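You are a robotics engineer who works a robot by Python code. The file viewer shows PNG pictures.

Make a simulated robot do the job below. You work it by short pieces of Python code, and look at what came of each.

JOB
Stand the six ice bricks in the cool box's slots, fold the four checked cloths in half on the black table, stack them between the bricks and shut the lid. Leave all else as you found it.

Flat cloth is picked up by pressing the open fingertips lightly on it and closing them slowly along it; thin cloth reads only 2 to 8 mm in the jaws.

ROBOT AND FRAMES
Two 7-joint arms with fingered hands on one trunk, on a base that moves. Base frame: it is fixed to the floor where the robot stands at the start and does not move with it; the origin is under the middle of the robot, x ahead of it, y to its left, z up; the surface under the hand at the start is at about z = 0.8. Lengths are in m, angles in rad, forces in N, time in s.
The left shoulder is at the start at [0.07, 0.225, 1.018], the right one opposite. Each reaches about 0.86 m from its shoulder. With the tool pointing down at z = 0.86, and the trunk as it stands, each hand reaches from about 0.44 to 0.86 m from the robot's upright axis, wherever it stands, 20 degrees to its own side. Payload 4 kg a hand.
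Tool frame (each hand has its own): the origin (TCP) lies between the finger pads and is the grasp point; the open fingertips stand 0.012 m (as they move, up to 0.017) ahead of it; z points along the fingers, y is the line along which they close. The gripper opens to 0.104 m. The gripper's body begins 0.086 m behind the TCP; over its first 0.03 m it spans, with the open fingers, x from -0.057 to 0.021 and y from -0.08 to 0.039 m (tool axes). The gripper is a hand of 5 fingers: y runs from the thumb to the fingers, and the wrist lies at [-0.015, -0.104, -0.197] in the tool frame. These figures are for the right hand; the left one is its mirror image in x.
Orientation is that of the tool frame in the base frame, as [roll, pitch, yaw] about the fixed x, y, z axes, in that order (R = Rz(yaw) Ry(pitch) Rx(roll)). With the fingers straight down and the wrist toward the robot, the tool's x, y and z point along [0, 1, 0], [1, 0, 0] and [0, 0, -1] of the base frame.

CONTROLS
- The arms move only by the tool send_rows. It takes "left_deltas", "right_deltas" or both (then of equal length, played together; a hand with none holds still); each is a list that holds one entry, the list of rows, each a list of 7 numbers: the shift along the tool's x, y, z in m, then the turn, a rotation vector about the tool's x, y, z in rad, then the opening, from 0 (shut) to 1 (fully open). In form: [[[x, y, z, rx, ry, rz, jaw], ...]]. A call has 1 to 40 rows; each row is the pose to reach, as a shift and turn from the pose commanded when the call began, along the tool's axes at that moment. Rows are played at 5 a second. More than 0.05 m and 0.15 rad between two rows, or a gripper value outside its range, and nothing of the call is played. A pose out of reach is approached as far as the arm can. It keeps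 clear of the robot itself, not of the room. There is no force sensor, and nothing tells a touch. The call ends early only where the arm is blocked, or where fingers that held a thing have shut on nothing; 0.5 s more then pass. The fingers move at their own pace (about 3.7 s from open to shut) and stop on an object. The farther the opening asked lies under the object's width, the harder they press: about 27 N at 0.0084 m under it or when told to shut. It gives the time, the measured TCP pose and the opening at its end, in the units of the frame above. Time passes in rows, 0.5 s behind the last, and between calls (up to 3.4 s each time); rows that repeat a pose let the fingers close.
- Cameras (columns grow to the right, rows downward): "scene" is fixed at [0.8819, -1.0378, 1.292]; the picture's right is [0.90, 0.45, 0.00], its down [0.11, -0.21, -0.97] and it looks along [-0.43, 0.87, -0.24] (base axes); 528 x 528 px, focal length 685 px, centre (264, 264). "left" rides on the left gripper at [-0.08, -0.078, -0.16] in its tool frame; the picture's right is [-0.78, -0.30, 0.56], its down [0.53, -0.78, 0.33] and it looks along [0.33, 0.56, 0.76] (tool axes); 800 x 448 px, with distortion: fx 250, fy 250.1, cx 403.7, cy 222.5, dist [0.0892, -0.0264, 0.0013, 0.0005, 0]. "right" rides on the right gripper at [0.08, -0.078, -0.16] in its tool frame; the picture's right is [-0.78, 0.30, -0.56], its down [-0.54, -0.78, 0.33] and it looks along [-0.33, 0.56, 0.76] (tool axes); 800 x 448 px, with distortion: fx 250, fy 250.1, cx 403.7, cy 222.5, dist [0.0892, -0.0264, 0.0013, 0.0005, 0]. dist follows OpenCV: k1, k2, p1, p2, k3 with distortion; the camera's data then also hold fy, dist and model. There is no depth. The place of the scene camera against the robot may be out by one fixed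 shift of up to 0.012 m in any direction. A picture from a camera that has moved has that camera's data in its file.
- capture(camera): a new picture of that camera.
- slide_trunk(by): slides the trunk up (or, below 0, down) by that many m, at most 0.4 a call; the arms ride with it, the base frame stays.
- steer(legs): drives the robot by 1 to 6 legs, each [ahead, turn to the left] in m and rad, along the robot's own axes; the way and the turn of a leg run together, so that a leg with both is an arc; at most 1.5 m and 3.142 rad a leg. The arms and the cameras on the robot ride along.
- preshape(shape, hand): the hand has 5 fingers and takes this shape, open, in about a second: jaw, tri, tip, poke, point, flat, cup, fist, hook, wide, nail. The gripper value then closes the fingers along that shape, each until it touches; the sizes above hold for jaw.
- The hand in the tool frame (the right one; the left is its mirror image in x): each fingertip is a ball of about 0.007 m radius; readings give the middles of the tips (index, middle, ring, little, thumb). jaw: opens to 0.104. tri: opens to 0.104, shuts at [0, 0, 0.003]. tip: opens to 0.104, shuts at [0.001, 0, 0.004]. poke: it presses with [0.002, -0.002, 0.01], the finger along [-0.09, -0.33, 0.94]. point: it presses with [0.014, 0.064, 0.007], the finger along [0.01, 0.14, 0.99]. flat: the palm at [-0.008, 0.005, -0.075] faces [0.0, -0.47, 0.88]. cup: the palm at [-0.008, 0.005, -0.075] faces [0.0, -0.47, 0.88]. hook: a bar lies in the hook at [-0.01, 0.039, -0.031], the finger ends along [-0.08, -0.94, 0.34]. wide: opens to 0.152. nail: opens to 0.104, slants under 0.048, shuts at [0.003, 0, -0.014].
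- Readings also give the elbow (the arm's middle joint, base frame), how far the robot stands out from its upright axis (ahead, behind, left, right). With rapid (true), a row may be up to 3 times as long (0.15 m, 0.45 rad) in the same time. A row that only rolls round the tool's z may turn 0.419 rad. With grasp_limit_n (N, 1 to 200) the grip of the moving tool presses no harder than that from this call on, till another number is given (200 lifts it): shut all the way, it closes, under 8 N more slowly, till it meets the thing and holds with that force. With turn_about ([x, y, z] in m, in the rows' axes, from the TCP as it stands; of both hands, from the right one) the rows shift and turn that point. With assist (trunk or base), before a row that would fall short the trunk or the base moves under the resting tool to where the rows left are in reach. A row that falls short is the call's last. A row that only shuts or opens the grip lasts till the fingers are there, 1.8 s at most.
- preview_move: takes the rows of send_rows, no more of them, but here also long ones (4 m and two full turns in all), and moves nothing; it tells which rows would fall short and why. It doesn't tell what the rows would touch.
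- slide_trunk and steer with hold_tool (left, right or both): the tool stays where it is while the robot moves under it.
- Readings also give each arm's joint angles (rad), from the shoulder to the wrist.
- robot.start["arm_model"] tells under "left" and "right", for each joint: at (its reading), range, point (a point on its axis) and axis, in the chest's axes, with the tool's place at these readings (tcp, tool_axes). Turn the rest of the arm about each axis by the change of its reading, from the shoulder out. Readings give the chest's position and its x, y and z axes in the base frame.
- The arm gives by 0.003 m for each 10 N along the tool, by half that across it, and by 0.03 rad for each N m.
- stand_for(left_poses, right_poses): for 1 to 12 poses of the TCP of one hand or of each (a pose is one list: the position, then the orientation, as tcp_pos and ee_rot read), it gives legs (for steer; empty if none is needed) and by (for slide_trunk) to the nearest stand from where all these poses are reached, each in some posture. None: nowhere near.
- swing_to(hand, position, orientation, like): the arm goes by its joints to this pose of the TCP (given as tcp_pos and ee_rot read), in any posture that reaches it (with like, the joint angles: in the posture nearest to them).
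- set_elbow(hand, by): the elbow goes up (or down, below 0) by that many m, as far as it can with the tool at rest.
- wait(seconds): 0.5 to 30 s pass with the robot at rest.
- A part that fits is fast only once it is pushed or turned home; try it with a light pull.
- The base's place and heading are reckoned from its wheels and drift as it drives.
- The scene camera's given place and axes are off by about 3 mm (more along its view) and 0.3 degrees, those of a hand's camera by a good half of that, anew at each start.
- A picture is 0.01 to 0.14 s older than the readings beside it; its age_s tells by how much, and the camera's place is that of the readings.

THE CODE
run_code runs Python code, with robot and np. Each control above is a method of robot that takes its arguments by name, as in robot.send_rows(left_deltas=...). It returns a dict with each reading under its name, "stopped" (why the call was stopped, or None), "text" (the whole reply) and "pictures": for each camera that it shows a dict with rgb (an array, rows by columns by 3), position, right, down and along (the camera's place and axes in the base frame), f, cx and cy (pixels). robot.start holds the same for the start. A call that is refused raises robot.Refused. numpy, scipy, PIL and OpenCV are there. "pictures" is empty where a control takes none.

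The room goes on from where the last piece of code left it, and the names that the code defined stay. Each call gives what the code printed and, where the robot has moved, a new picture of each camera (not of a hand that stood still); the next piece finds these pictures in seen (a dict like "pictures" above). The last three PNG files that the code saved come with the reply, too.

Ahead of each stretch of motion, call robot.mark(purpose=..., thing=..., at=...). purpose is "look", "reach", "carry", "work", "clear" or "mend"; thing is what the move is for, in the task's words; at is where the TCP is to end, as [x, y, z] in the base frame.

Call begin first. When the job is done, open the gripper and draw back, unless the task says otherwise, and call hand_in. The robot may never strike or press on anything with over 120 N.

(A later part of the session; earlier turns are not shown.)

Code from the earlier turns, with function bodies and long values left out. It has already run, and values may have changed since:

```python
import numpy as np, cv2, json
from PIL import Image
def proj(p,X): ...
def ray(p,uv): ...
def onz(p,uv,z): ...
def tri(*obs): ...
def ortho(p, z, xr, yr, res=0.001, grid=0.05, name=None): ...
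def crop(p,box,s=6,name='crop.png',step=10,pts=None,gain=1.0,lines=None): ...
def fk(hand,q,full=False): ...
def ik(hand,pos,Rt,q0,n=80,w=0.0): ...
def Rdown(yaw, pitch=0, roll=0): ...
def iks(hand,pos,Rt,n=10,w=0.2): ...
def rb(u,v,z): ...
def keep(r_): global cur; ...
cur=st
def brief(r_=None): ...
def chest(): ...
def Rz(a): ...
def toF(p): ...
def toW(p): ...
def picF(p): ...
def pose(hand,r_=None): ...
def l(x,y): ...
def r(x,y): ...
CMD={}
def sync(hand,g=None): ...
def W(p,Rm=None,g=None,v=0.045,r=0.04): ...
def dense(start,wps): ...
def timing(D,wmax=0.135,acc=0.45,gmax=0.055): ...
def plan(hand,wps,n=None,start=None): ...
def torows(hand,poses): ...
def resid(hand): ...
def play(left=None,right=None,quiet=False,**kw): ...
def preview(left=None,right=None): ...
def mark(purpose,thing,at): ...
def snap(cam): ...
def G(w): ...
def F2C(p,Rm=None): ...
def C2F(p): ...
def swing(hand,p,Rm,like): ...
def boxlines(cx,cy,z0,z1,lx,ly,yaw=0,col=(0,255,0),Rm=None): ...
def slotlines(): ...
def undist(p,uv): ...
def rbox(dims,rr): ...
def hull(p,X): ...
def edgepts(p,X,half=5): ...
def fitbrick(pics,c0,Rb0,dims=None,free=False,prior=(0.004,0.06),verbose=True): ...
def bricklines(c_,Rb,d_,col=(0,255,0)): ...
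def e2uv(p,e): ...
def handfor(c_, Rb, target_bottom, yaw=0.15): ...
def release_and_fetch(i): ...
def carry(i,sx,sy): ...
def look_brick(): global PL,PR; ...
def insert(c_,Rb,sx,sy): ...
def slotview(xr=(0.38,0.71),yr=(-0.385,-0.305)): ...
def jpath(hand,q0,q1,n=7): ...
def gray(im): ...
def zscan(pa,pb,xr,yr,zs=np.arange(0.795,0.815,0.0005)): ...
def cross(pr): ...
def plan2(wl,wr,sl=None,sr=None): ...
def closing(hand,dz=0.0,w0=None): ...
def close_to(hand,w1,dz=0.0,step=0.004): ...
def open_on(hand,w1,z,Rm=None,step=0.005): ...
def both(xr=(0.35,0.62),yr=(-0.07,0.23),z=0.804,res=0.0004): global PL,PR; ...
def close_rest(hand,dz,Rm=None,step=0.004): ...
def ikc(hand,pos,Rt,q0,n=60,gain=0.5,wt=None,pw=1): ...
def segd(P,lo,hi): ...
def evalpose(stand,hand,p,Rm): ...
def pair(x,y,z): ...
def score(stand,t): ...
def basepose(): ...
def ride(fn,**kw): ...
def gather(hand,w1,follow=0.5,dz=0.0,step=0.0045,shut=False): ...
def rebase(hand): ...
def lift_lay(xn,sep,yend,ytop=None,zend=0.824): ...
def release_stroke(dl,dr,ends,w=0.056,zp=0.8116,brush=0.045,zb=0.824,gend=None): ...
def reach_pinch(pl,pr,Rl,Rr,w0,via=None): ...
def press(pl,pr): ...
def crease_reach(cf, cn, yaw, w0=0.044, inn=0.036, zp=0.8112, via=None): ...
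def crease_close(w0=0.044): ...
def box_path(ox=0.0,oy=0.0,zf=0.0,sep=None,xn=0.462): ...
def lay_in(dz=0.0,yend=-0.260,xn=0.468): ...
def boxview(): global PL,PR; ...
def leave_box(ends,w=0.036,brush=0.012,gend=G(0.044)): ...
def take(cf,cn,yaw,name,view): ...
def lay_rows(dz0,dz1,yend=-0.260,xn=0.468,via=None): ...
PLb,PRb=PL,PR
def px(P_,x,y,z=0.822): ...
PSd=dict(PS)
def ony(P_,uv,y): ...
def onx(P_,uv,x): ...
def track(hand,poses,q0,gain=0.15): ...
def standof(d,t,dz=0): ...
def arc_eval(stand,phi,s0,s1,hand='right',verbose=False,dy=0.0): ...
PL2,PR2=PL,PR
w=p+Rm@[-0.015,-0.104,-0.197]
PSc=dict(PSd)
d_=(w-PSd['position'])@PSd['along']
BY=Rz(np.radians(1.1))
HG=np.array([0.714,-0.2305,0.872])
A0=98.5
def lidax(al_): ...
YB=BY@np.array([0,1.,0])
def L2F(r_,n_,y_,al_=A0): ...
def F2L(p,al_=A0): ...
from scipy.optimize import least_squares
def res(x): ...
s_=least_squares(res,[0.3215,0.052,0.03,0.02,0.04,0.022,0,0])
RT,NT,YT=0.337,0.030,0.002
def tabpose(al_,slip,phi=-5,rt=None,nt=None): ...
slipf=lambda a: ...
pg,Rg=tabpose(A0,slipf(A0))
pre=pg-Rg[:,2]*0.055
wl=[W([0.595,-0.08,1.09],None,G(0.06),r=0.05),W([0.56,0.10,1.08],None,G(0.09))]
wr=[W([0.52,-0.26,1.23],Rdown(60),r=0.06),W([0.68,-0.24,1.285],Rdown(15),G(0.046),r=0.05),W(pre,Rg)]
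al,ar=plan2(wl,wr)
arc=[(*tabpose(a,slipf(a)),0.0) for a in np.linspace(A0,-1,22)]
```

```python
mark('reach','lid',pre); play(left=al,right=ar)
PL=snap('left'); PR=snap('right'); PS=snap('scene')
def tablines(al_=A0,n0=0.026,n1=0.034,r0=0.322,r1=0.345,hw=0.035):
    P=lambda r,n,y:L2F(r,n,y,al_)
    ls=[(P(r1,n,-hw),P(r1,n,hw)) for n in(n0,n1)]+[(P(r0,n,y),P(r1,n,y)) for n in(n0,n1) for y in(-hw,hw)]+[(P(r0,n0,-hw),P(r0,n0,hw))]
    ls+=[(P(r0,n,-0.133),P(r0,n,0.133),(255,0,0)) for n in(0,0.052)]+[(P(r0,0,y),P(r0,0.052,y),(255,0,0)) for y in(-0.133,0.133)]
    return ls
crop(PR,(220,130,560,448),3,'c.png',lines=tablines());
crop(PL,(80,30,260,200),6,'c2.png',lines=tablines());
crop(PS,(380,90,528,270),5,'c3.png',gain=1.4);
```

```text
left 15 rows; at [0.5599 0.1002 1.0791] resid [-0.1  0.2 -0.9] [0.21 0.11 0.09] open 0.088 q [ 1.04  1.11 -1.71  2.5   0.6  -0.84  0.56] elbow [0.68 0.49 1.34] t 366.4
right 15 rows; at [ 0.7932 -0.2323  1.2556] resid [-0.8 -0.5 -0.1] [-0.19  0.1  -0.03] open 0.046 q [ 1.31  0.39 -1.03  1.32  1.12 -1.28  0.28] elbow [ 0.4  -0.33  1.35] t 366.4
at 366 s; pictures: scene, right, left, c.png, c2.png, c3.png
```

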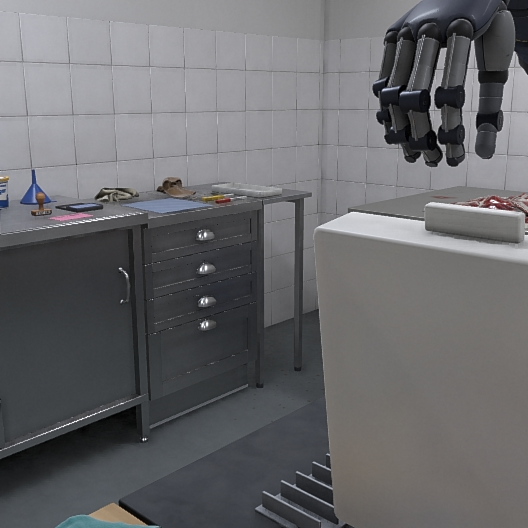

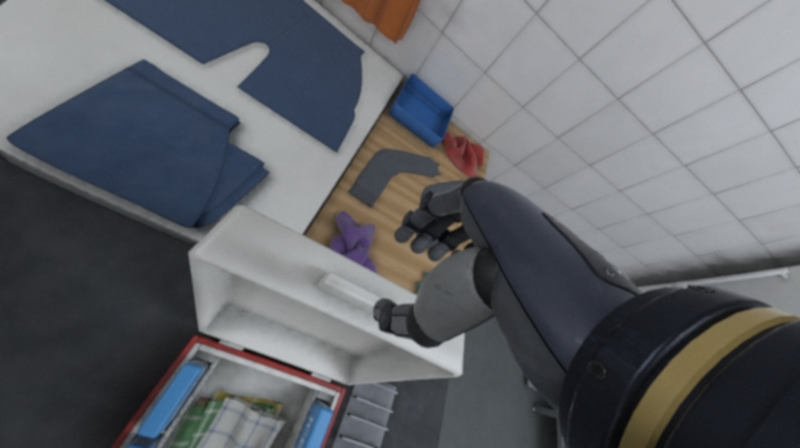

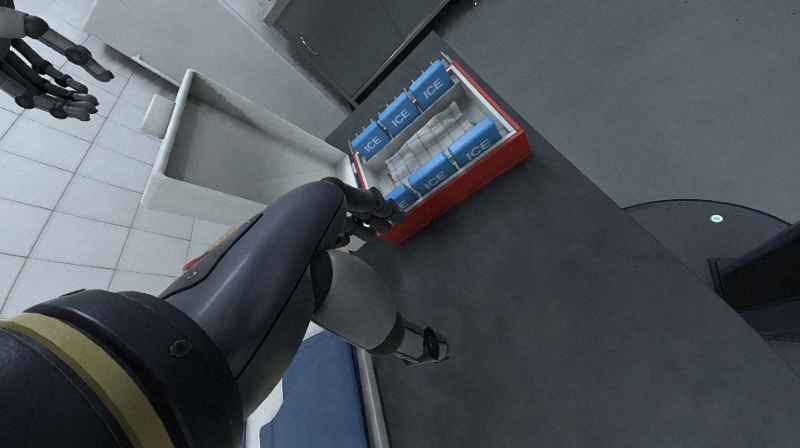

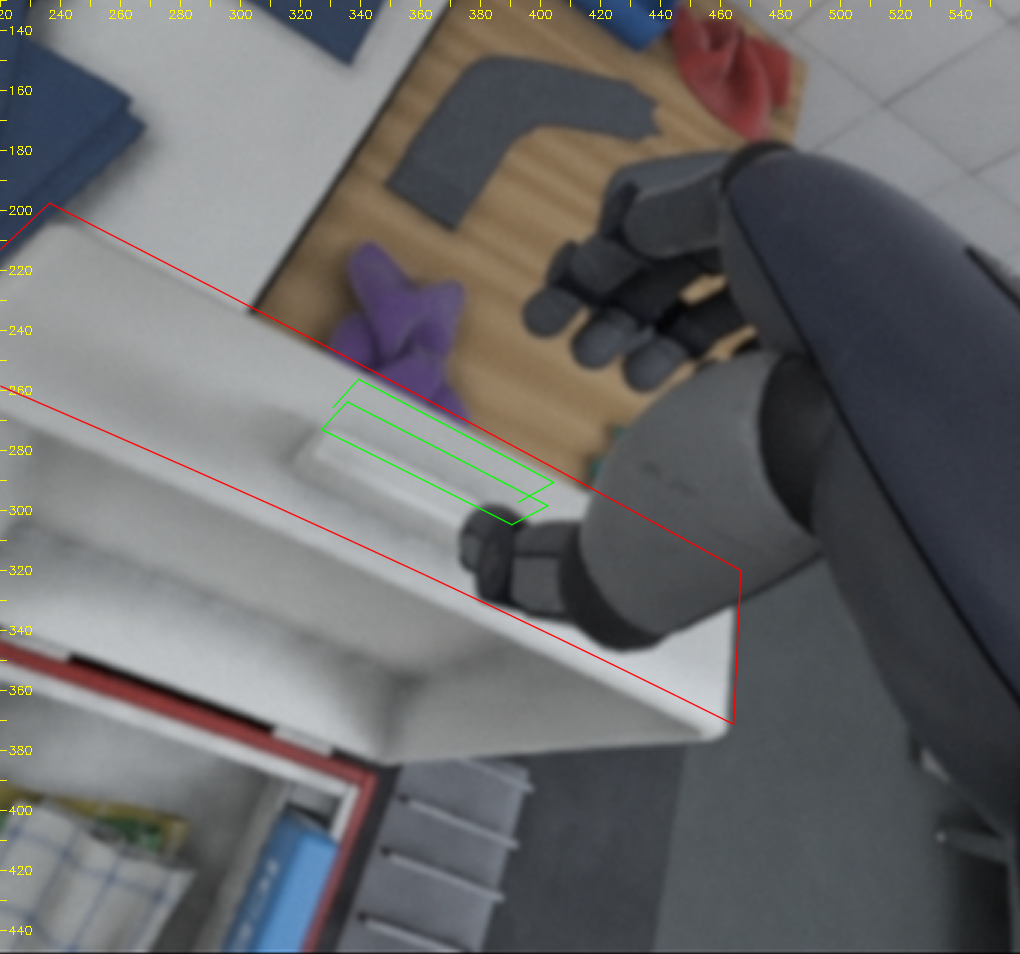

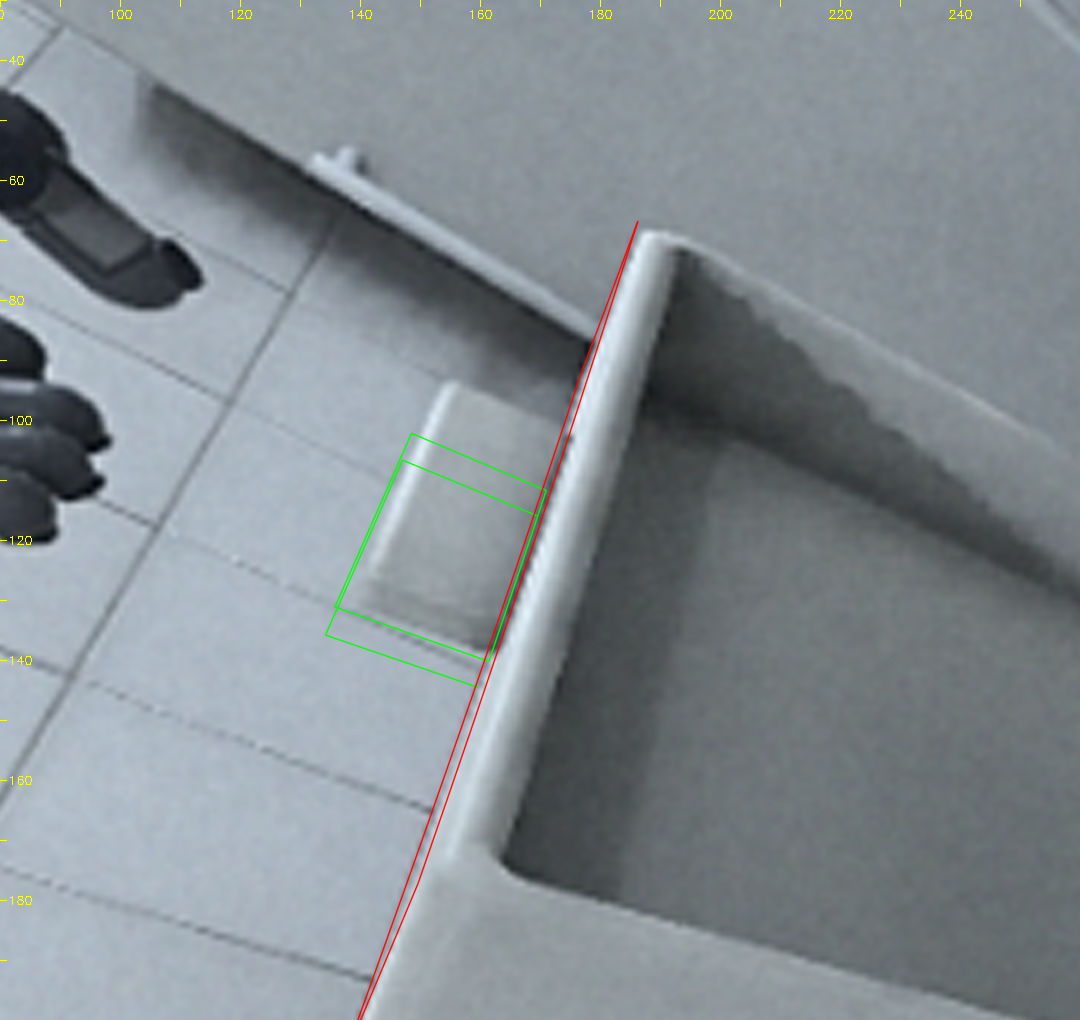

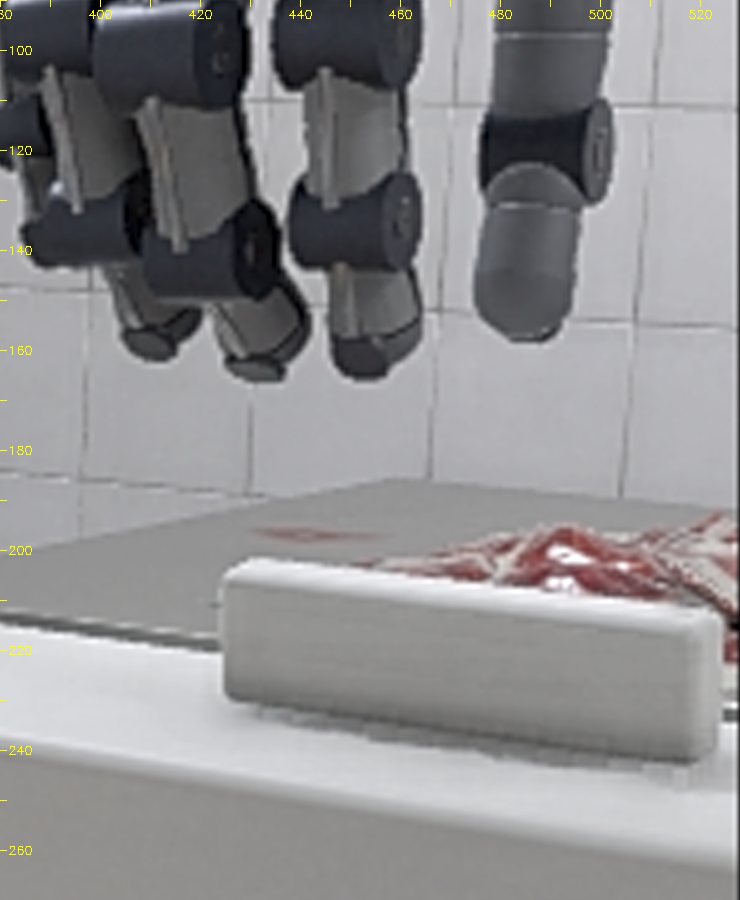

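```python
crop(PR,(300,255,400,325),10,'c.png',gain=0.5);
p,Rm=pose('right'); tips=[p+Rm@t for t in cur['right_fingertips']]
print(proj(PSc,np.array(tips)))
obs=np.array([(454.5,156),(433,155),(411.5,153),(0,0),(485,149)])
dd=(proj(PSc,np.array(tips))-obs)[[0,1,2,4]].mean(0); print(dd)
PSe=dict(PSc); d_=(p-PSc['position'])@PSc['along']; PSe['position']=PSc['position']+(PSc['right']*dd[0]+PSc['down']*dd[1])/685*d_
for nm,ob in(('tab top Y+ inner',((PL,(141,127)),(PR,(325,281)),(PSe,(524.5,210.5)))),('tab top Y+ outer',((PL,(139.5,131)),(PR,(329,274)),(PSe,(519.5,212.5)))),('tab top Y- inner',((PL,(155,93.5)),(PSe,(430,201.5)))),('tab base Y+',((PL,(162,138.5)),(PSe,(520,242)))),('rim Y-',((PL,(187,68)),(PR,(461,377)),(PSe,(349,211.5)))),('rim Y+',((PL,(154,173)),(PR,(189,252))))):
    X,e=tri(*ob); print(nm,np.round(F2L(X),4),e)
```

```text
[[467.7514 157.3047]
 [444.2151 158.6305]
 [419.8676 154.2526]
 [399.1625 138.2758]
 [496.3188 150.7039]]
[11.0382  1.9729]
tab top Y+ inner [0.3439 0.0119 0.0362] [array([-1.4, -3.4]), array([ 1.6, -3. ]), array([2.6, 4.6])]
tab top Y+ outer [0.3441 0.0188 0.0357] [array([-1.4, -3.5]), array([ 1.9, -3.1]), array([3., 5.])]
tab top Y- inner [ 0.3437  0.0102 -0.0385] [array([-1.6, -1.1]), array([0.1, 2.3])]
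tab base Y+ [0.3244 0.0212 0.0359] [array([-2.3, -1.6]), array([0.4, 3.7])]
rim Y- [ 0.3226 -0.0053 -0.1258] [array([-0.9, -2.3]), array([-2.1, -2.4]), array([-1. ,  0.8])]
rim Y+ [ 0.3201 -0.0036  0.1289] [array([ 0., -0.]), array([-0.,  0.])]
at 366 s; pictures: c.png
```

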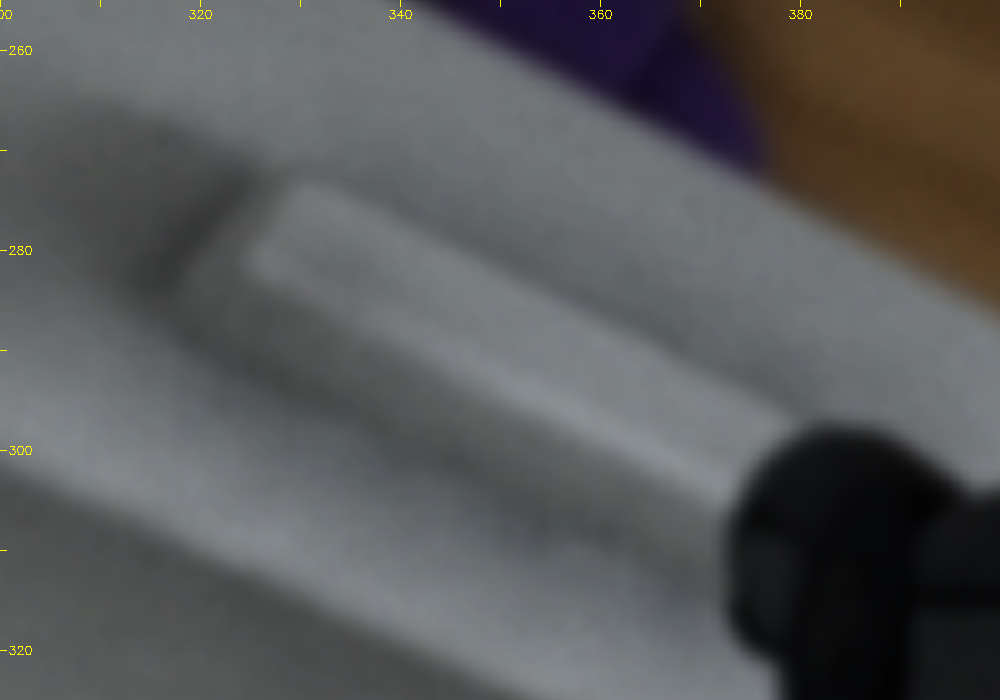

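```python
A0=97.8; RT,NT,YT=0.3365,0.0195,0.003
pg,Rg=tabpose(A0,slipf(A0)); print(pg)
rebase('right')
ar=plan('right',[W(pg-Rg[:,2]*0.025,Rg,G(0.038),v=0.02,r=0.01),W(pg,Rg,G(0.028),v=0.012)])
ar+=[(pg,Rg,0.0)]
mark('reach','lid',pg); play(right=ar,grasp_limit_n=12); print(cur['right_fingertips'])
PL=snap('left'); PR=snap('right'); PS=snap('scene')
crop(PS,(380,130,528,270),6,'c3.png',gain=1.4); crop(PL,(100,50,220,190),6,'c2.png',gain=1.3);
```

```text
[ 0.7789 -0.2263  1.2027]
right 6 rows; at [ 0.7786 -0.2267  1.2025] resid [-0.3 -0.4 -0.2] [-0.31  0.23  0.32] open 0.008 q [ 1.22  0.45 -1.08  1.41  1.07 -1.19  0.32] elbow [ 0.38 -0.33  1.32] t 369.5
[[0.0065, 0.0087, 0.0046], [-0.0117, 0.0097, 0.0031], [-0.028, 0.0101, 0.0007], [-0.0427, 0.0084, -0.0113], [-0.0005, -0.0134, 0.0033]]
at 369 s; pictures: scene, right, c3.png, c2.png
```

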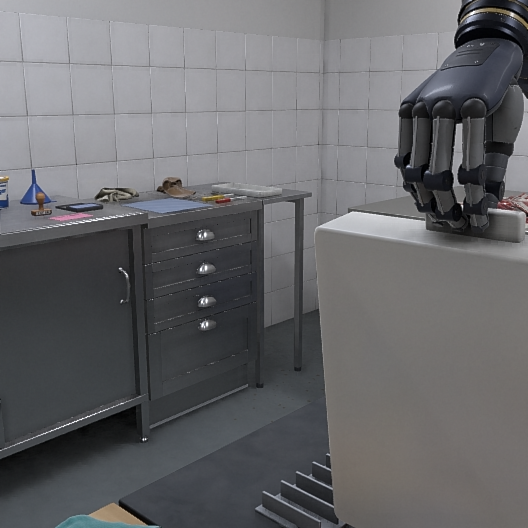

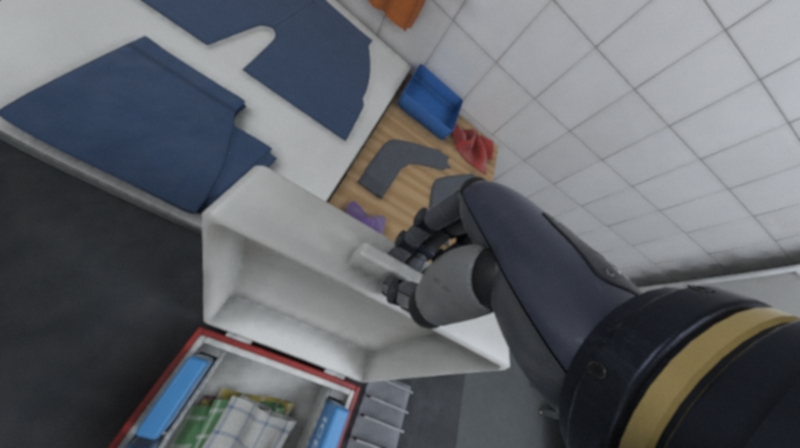

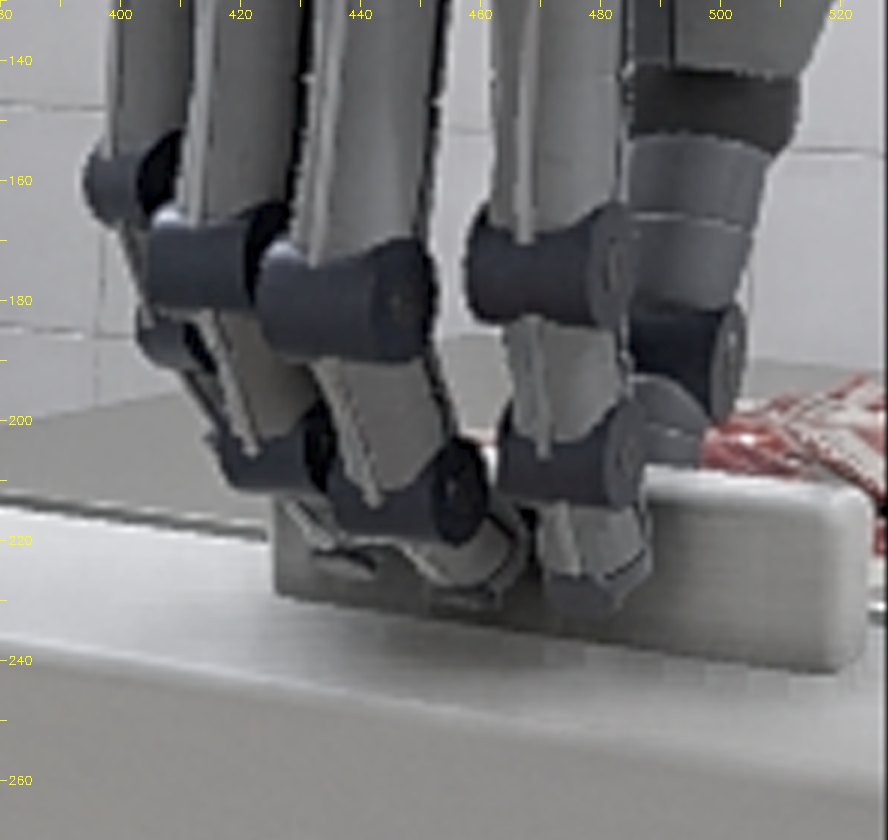

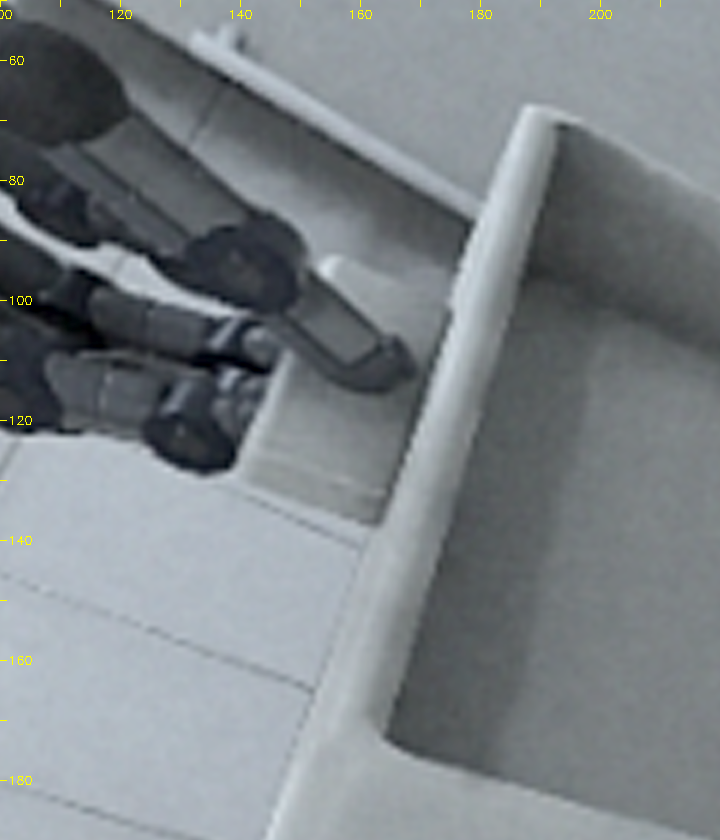

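```python
def arcrows(als): return [(*tabpose(a,slipf(a),rt=RT+0.002*(A0-a)/A0),0.0) for a in als]
als=[96.5,94,90.5,86,81,76,71,66,61,56,51.5,48,46]
mark('work','lid',arcrows([0])[0][0]); play(right=arcrows(als)); print(cur['right_fingertips'])
PL=snap('left'); PR=snap('right')
crop(PL,(230,0,560,260),3,'c2.png',gain=1.2,lines=tablines(46,0.015,0.025,0.322,0.343,0.037));
```

```text
right 13 rows; at [ 0.4928 -0.2315  1.1285] resid [-0.8  0.3  0.1] [-0.31 -0.02 -0.04] open 0.006 q [-0.6   1.12 -0.06  2.31 -0.49 -0.09  1.38] elbow [-0.01 -0.31  1.29] t 372.6
[[0.0066, 0.0084, 0.0037], [-0.0099, 0.0093, 0.0024], [-0.0269, 0.0095, 0.0003], [-0.0416, 0.0064, -0.0114], [0.0009, -0.0144, 0.0028]]
at 373 s; pictures: scene, right, c2.png
```

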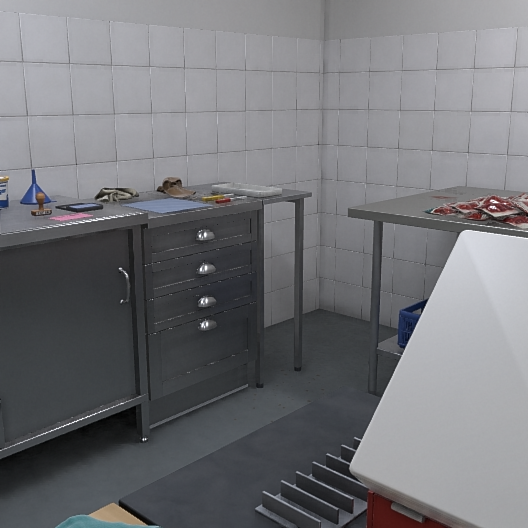

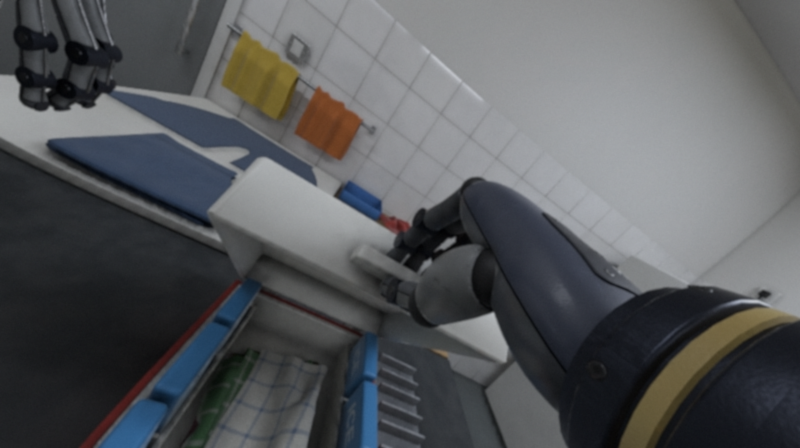

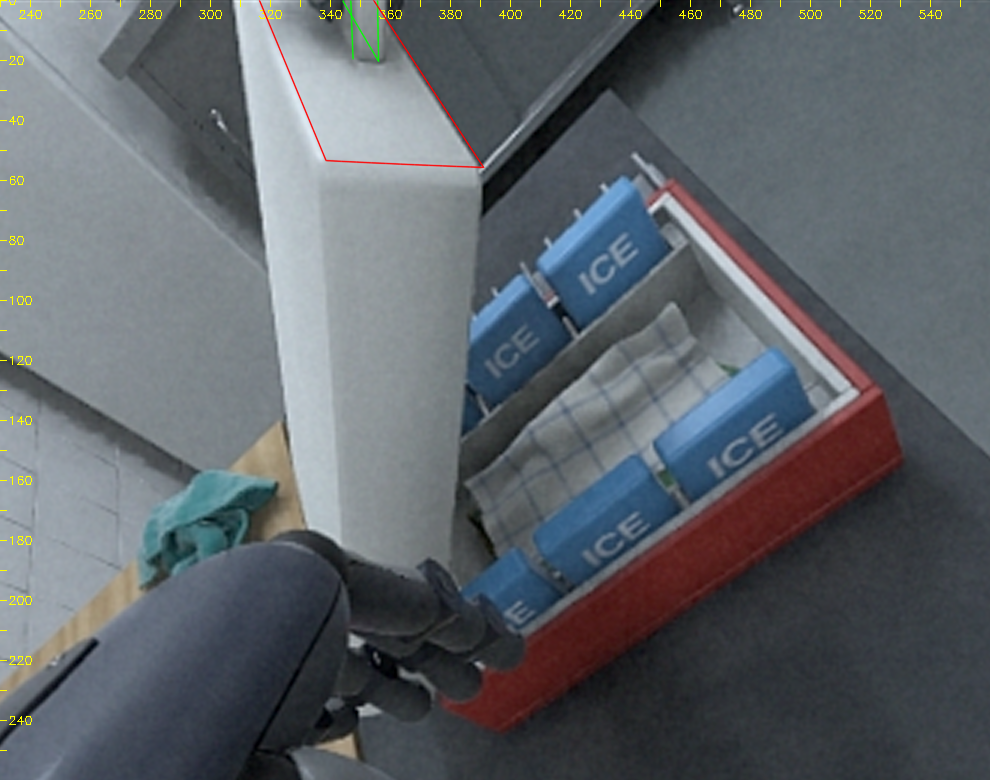

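```python
als=[44,40.5,36,31.5,27,22.5,18,14,10.5,7.5,5,3.2,2]
ar=arcrows(als); r_=preview(right=ar+arcrows([-1]))
assert 'every row' in r_['text']
play(right=ar); print(cur['right_fingertips'])
PL=snap('left'); PR=snap('right')
crop(PL,(380,30,560,260),5,'c2.png',gain=1.2);
```

```text
every row is in reach
right fingertips at the last pose, as now bent (base frame): [[0.935, -0.143, 0.893], [0.919, -0.14, 0.894], [0.903, -0.134, 0.894], [0.89, -0.12, 0.895], [0.93, -0.135, 0.872]]
right 13 rows; at [ 0.3765 -0.2343  0.9042] resid [ 0.1 -0.3  0.9] [-0.19 -0.5  -0.28] open 0.0056 q [-0.34  0.28  0.13  0.9  -0.44  1.57  0.58] elbow [ 0.07 -0.12  1.12] t 375.6
[[0.0066, 0.0084, 0.0037], [-0.0099, 0.0093, 0.0024], [-0.0266, 0.0089, -0.0012], [-0.0419, 0.0057, -0.0115], [0.0009, -0.0144, 0.0028]]
at 376 s; pictures: scene, right, c2.png
```

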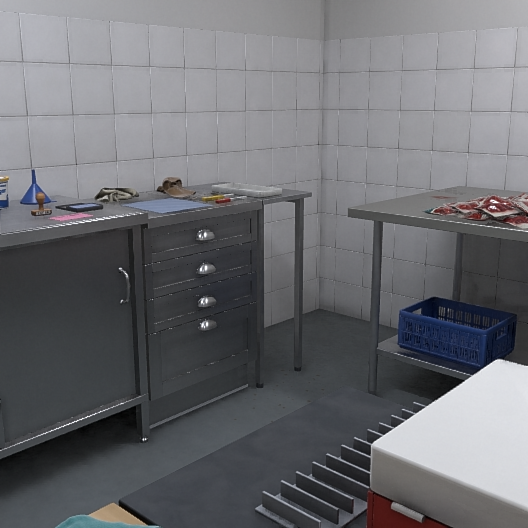

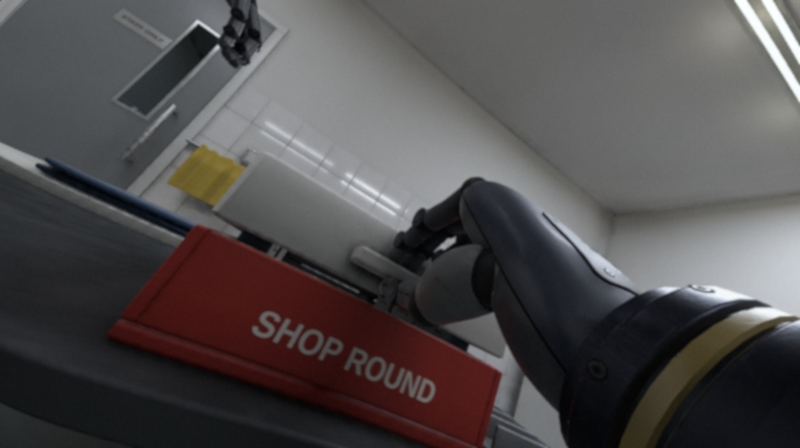

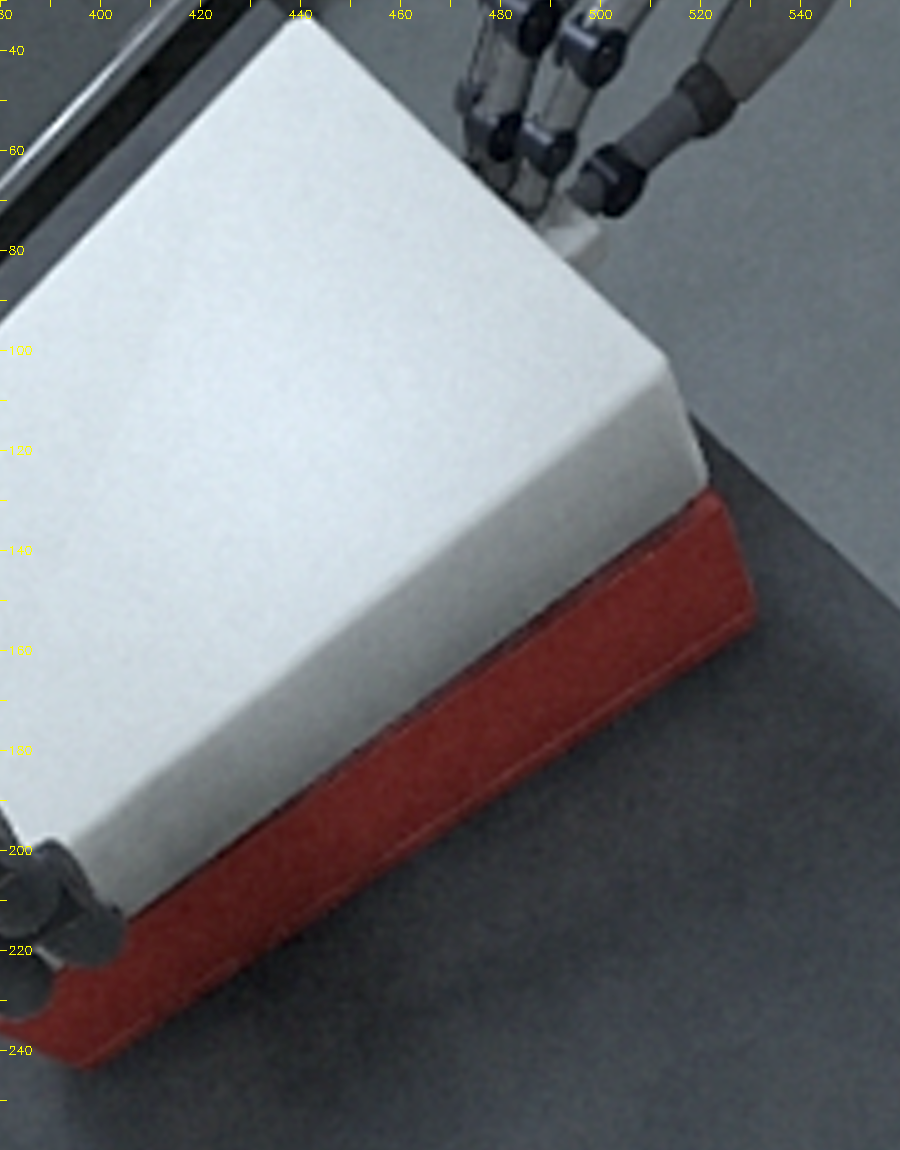

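```python
PRg=PR
play(right=arcrows([1.2,0.5,-0.1,-0.6])); print(cur['right_fingertips'])
PL=snap('left'); PR=snap('right'); PS=snap('scene')
Image.fromarray(np.vstack([crop(P_,(170,170,430,330),4.5,None,gain=1.7) for P_ in(PRg,PR)])).save('c.png')
crop(PS,(350,440,528,528),6,'c3.png',gain=1.4);
```

```text
right 4 rows; at [ 0.374  -0.2343  0.8932] resid [-1.3 -0.3  5.2] [-0.47 -0.69  0.08] open 0.0048 q [-0.26  0.28  0.11  0.72 -0.45  1.69  0.54] elbow [ 0.09 -0.13  1.11] t 377.0
[[0.0065, 0.0104, 0.0058], [-0.0106, 0.0119, 0.0044], [-0.0277, 0.0109, -0.0003], [-0.0414, 0.007, -0.0115], [0.0002, -0.0111, 0.0031]]
at 377 s; pictures: scene, right, c.png, c3.png
```

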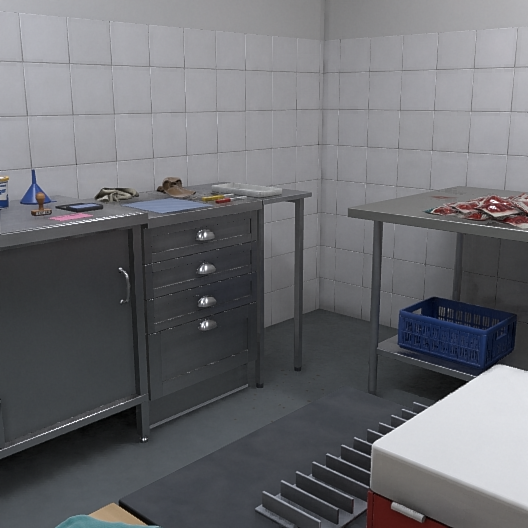

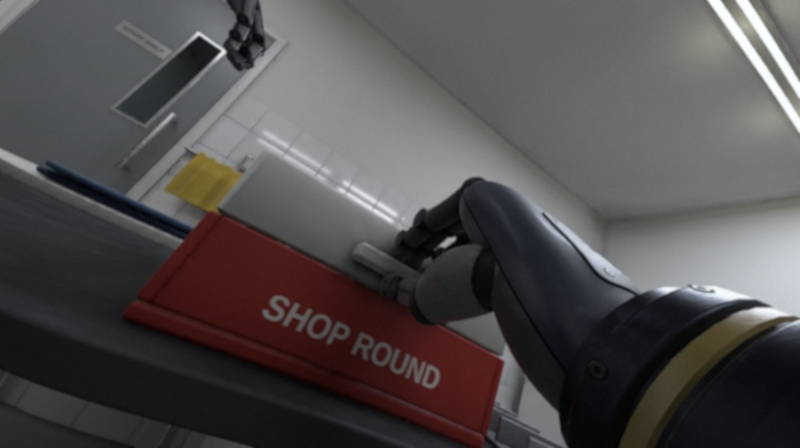

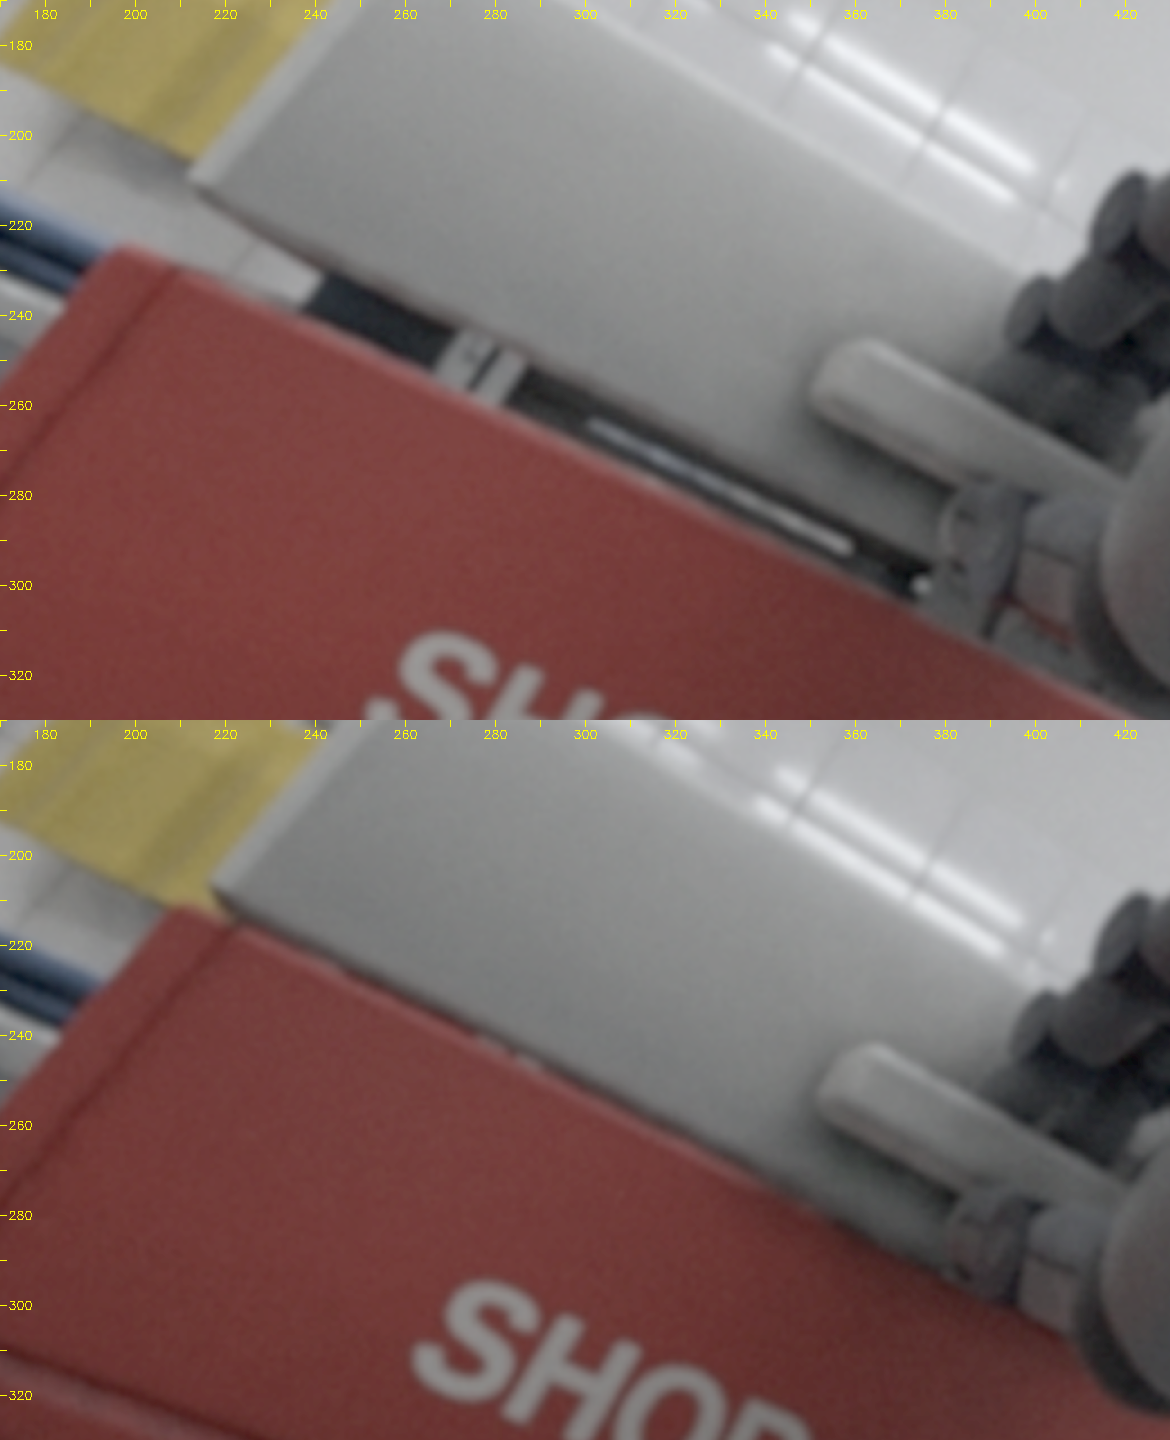

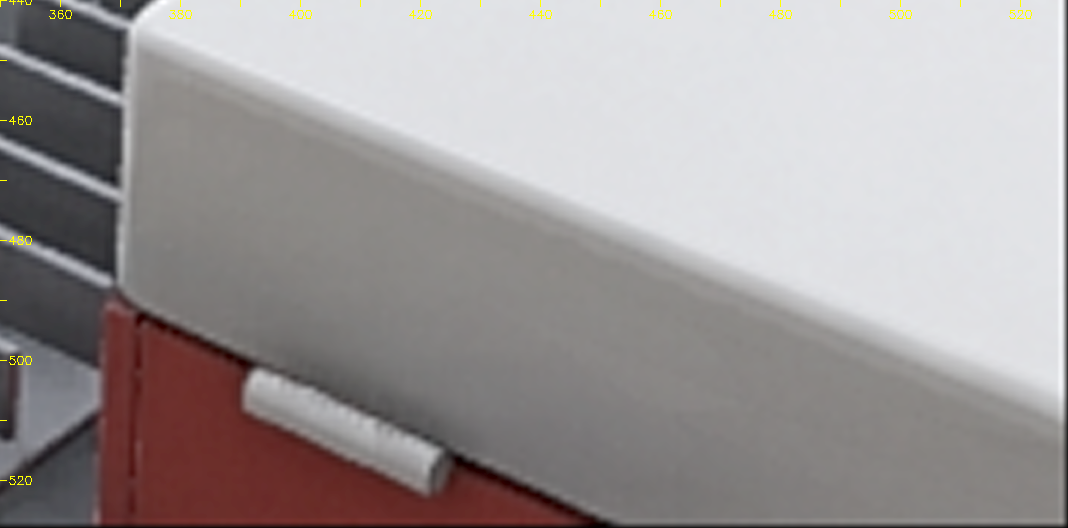

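```python
p0,R0_,_=arcrows([0.35])[0]
z_=R0_[:,2]
pe=np.array([0.27,-0.25,0.97]); Re=tabpose(0,40)[1]
ar=[(p0,R0_,0.0)]+plan('right',[W(p0-z_*0.004,R0_,G(0.030),r=0.002),W(p0-z_*0.045+[0,0,-0.004],R0_,G(0.05),v=0.02,r=0.02),W(pe,Re,1.0)],start=[p0,R0_,G(0.008)])
al=[(CMD['left'][0],CMD['left'][1],1.0)]
for b in ar: print(np.round(b[0],3),round(b[2]*0.104,3))
r_=preview(right=ar); assert 'every row' in r_['text']
mark('clear','lid',pe); play(right=ar,left=al)
PL=snap('left'); PR=snap('right'); PS=snap('scene')
crop(PR,(180,130,520,400),3.5,'c.png',gain=1.6); crop(PL,(330,10,560,260),4,'c2.png',gain=1.2);
```

```text
[ 0.376 -0.234  0.894] 0.0
[ 0.375 -0.234  0.894] 0.012
[ 0.374 -0.234  0.894] 0.017
[ 0.373 -0.234  0.894] 0.023
[ 0.372 -0.234  0.895] 0.029
[ 0.363 -0.235  0.896] 0.034
[ 0.352 -0.237  0.898] 0.04
[ 0.342 -0.238  0.901] 0.046
[ 0.332 -0.239  0.906] 0.051
[ 0.325 -0.24   0.911] 0.057
[ 0.318 -0.241  0.918] 0.063
[ 0.311 -0.243  0.925] 0.068
[ 0.305 -0.244  0.932] 0.074
[ 0.298 -0.245  0.939] 0.08
[ 0.292 -0.246  0.947] 0.085
[ 0.285 -0.247  0.954] 0.091
[ 0.278 -0.248  0.961] 0.097
[ 0.272 -0.25   0.968] 0.102
[ 0.27 -0.25  0.97] 0.104
every row is in reach
right fingertips at the last pose, as now bent (base frame): [[0.945, -0.042, 0.976], [0.928, -0.04, 0.976], [0.913, -0.033, 0.978], [0.9, -0.019, 0.981], [0.943, -0.026, 0.96]]
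left 19 rows; at [0.5601 0.1001 1.0791] resid [ 0.1  0.1 -0.9] [0.21 0.11 0.21] open 0.104 q [ 1.04  1.11 -1.71  2.5   0.6  -0.84  0.56] elbow [0.68 0.49 1.34] t 382.2
right 19 rows; at [ 0.2687 -0.2497  0.9714] resid [-1.3  0.3  1.4] [-0.18  0.1  -0.01] open 0.0984 q [-0.93  0.46  0.34  1.59 -0.46  1.11  0.84] elbow [-0.07 -0.1   1.23] t 382.2
at 382 s; pictures: scene, right, left, c.png, c2.png
```

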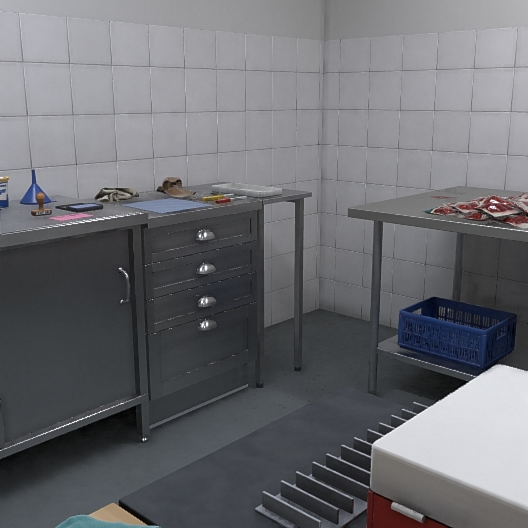

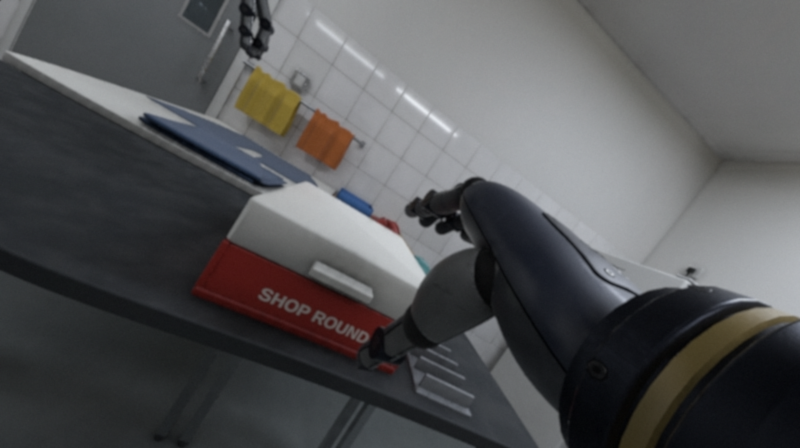

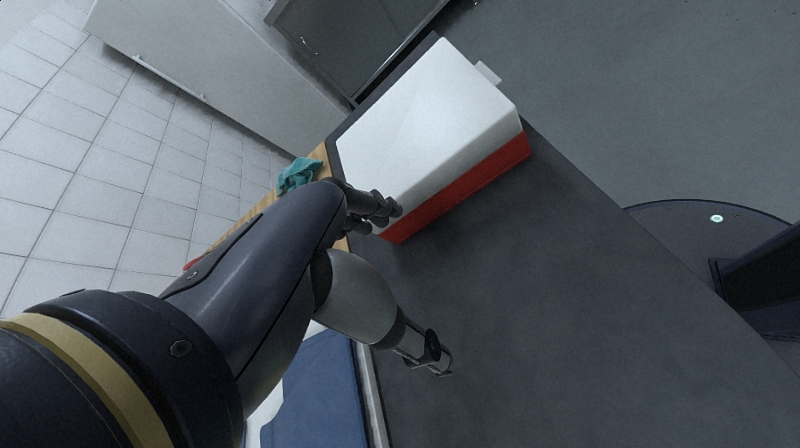

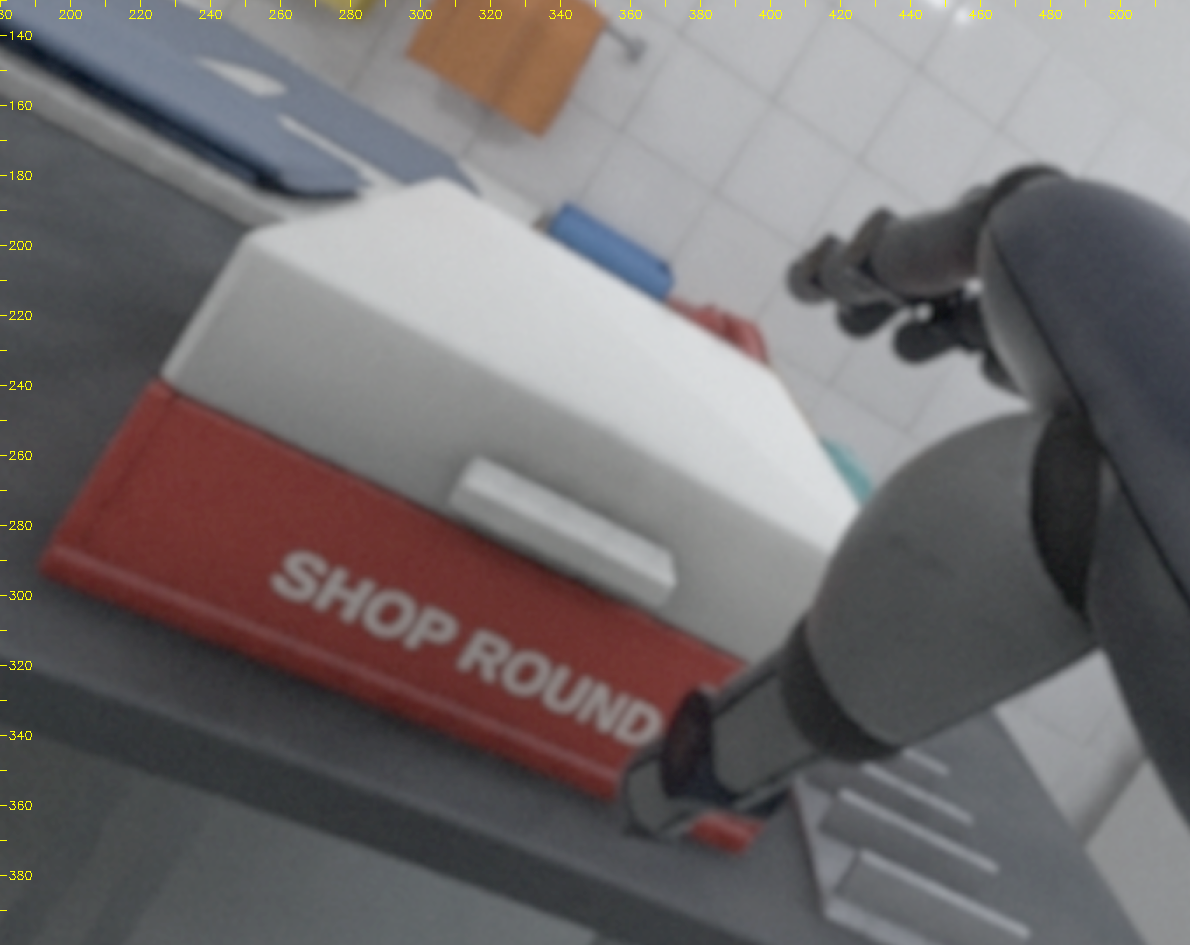

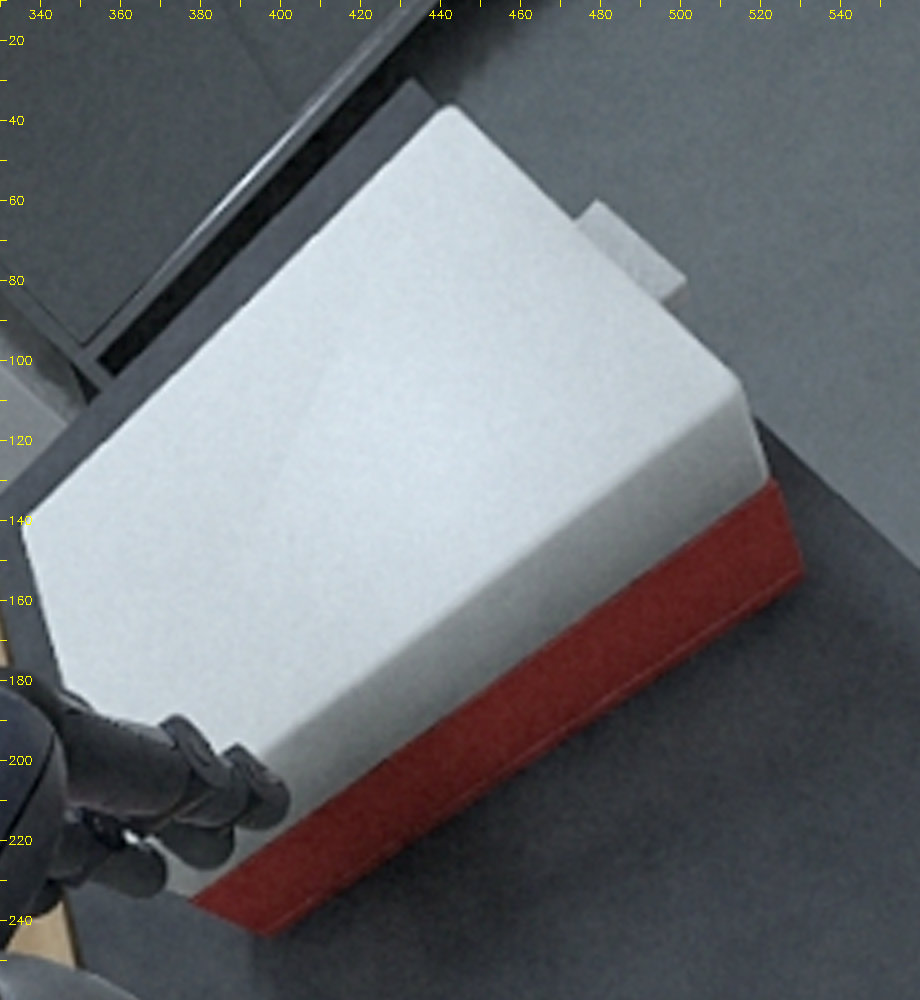

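```python
S0=robot.start['pictures']['scene']['rgb']; S1=snap('scene')['rgb']
Image.fromarray(np.hstack([S0,S1])).save('c.png')
Image.fromarray(np.hstack([crop(S_,(230,380,420,528),3.5,None,gain=1.3) for S_ in(S0,S1)])).save('c2.png')
```

```text
at 382 s; pictures: c.png, c2.png
```

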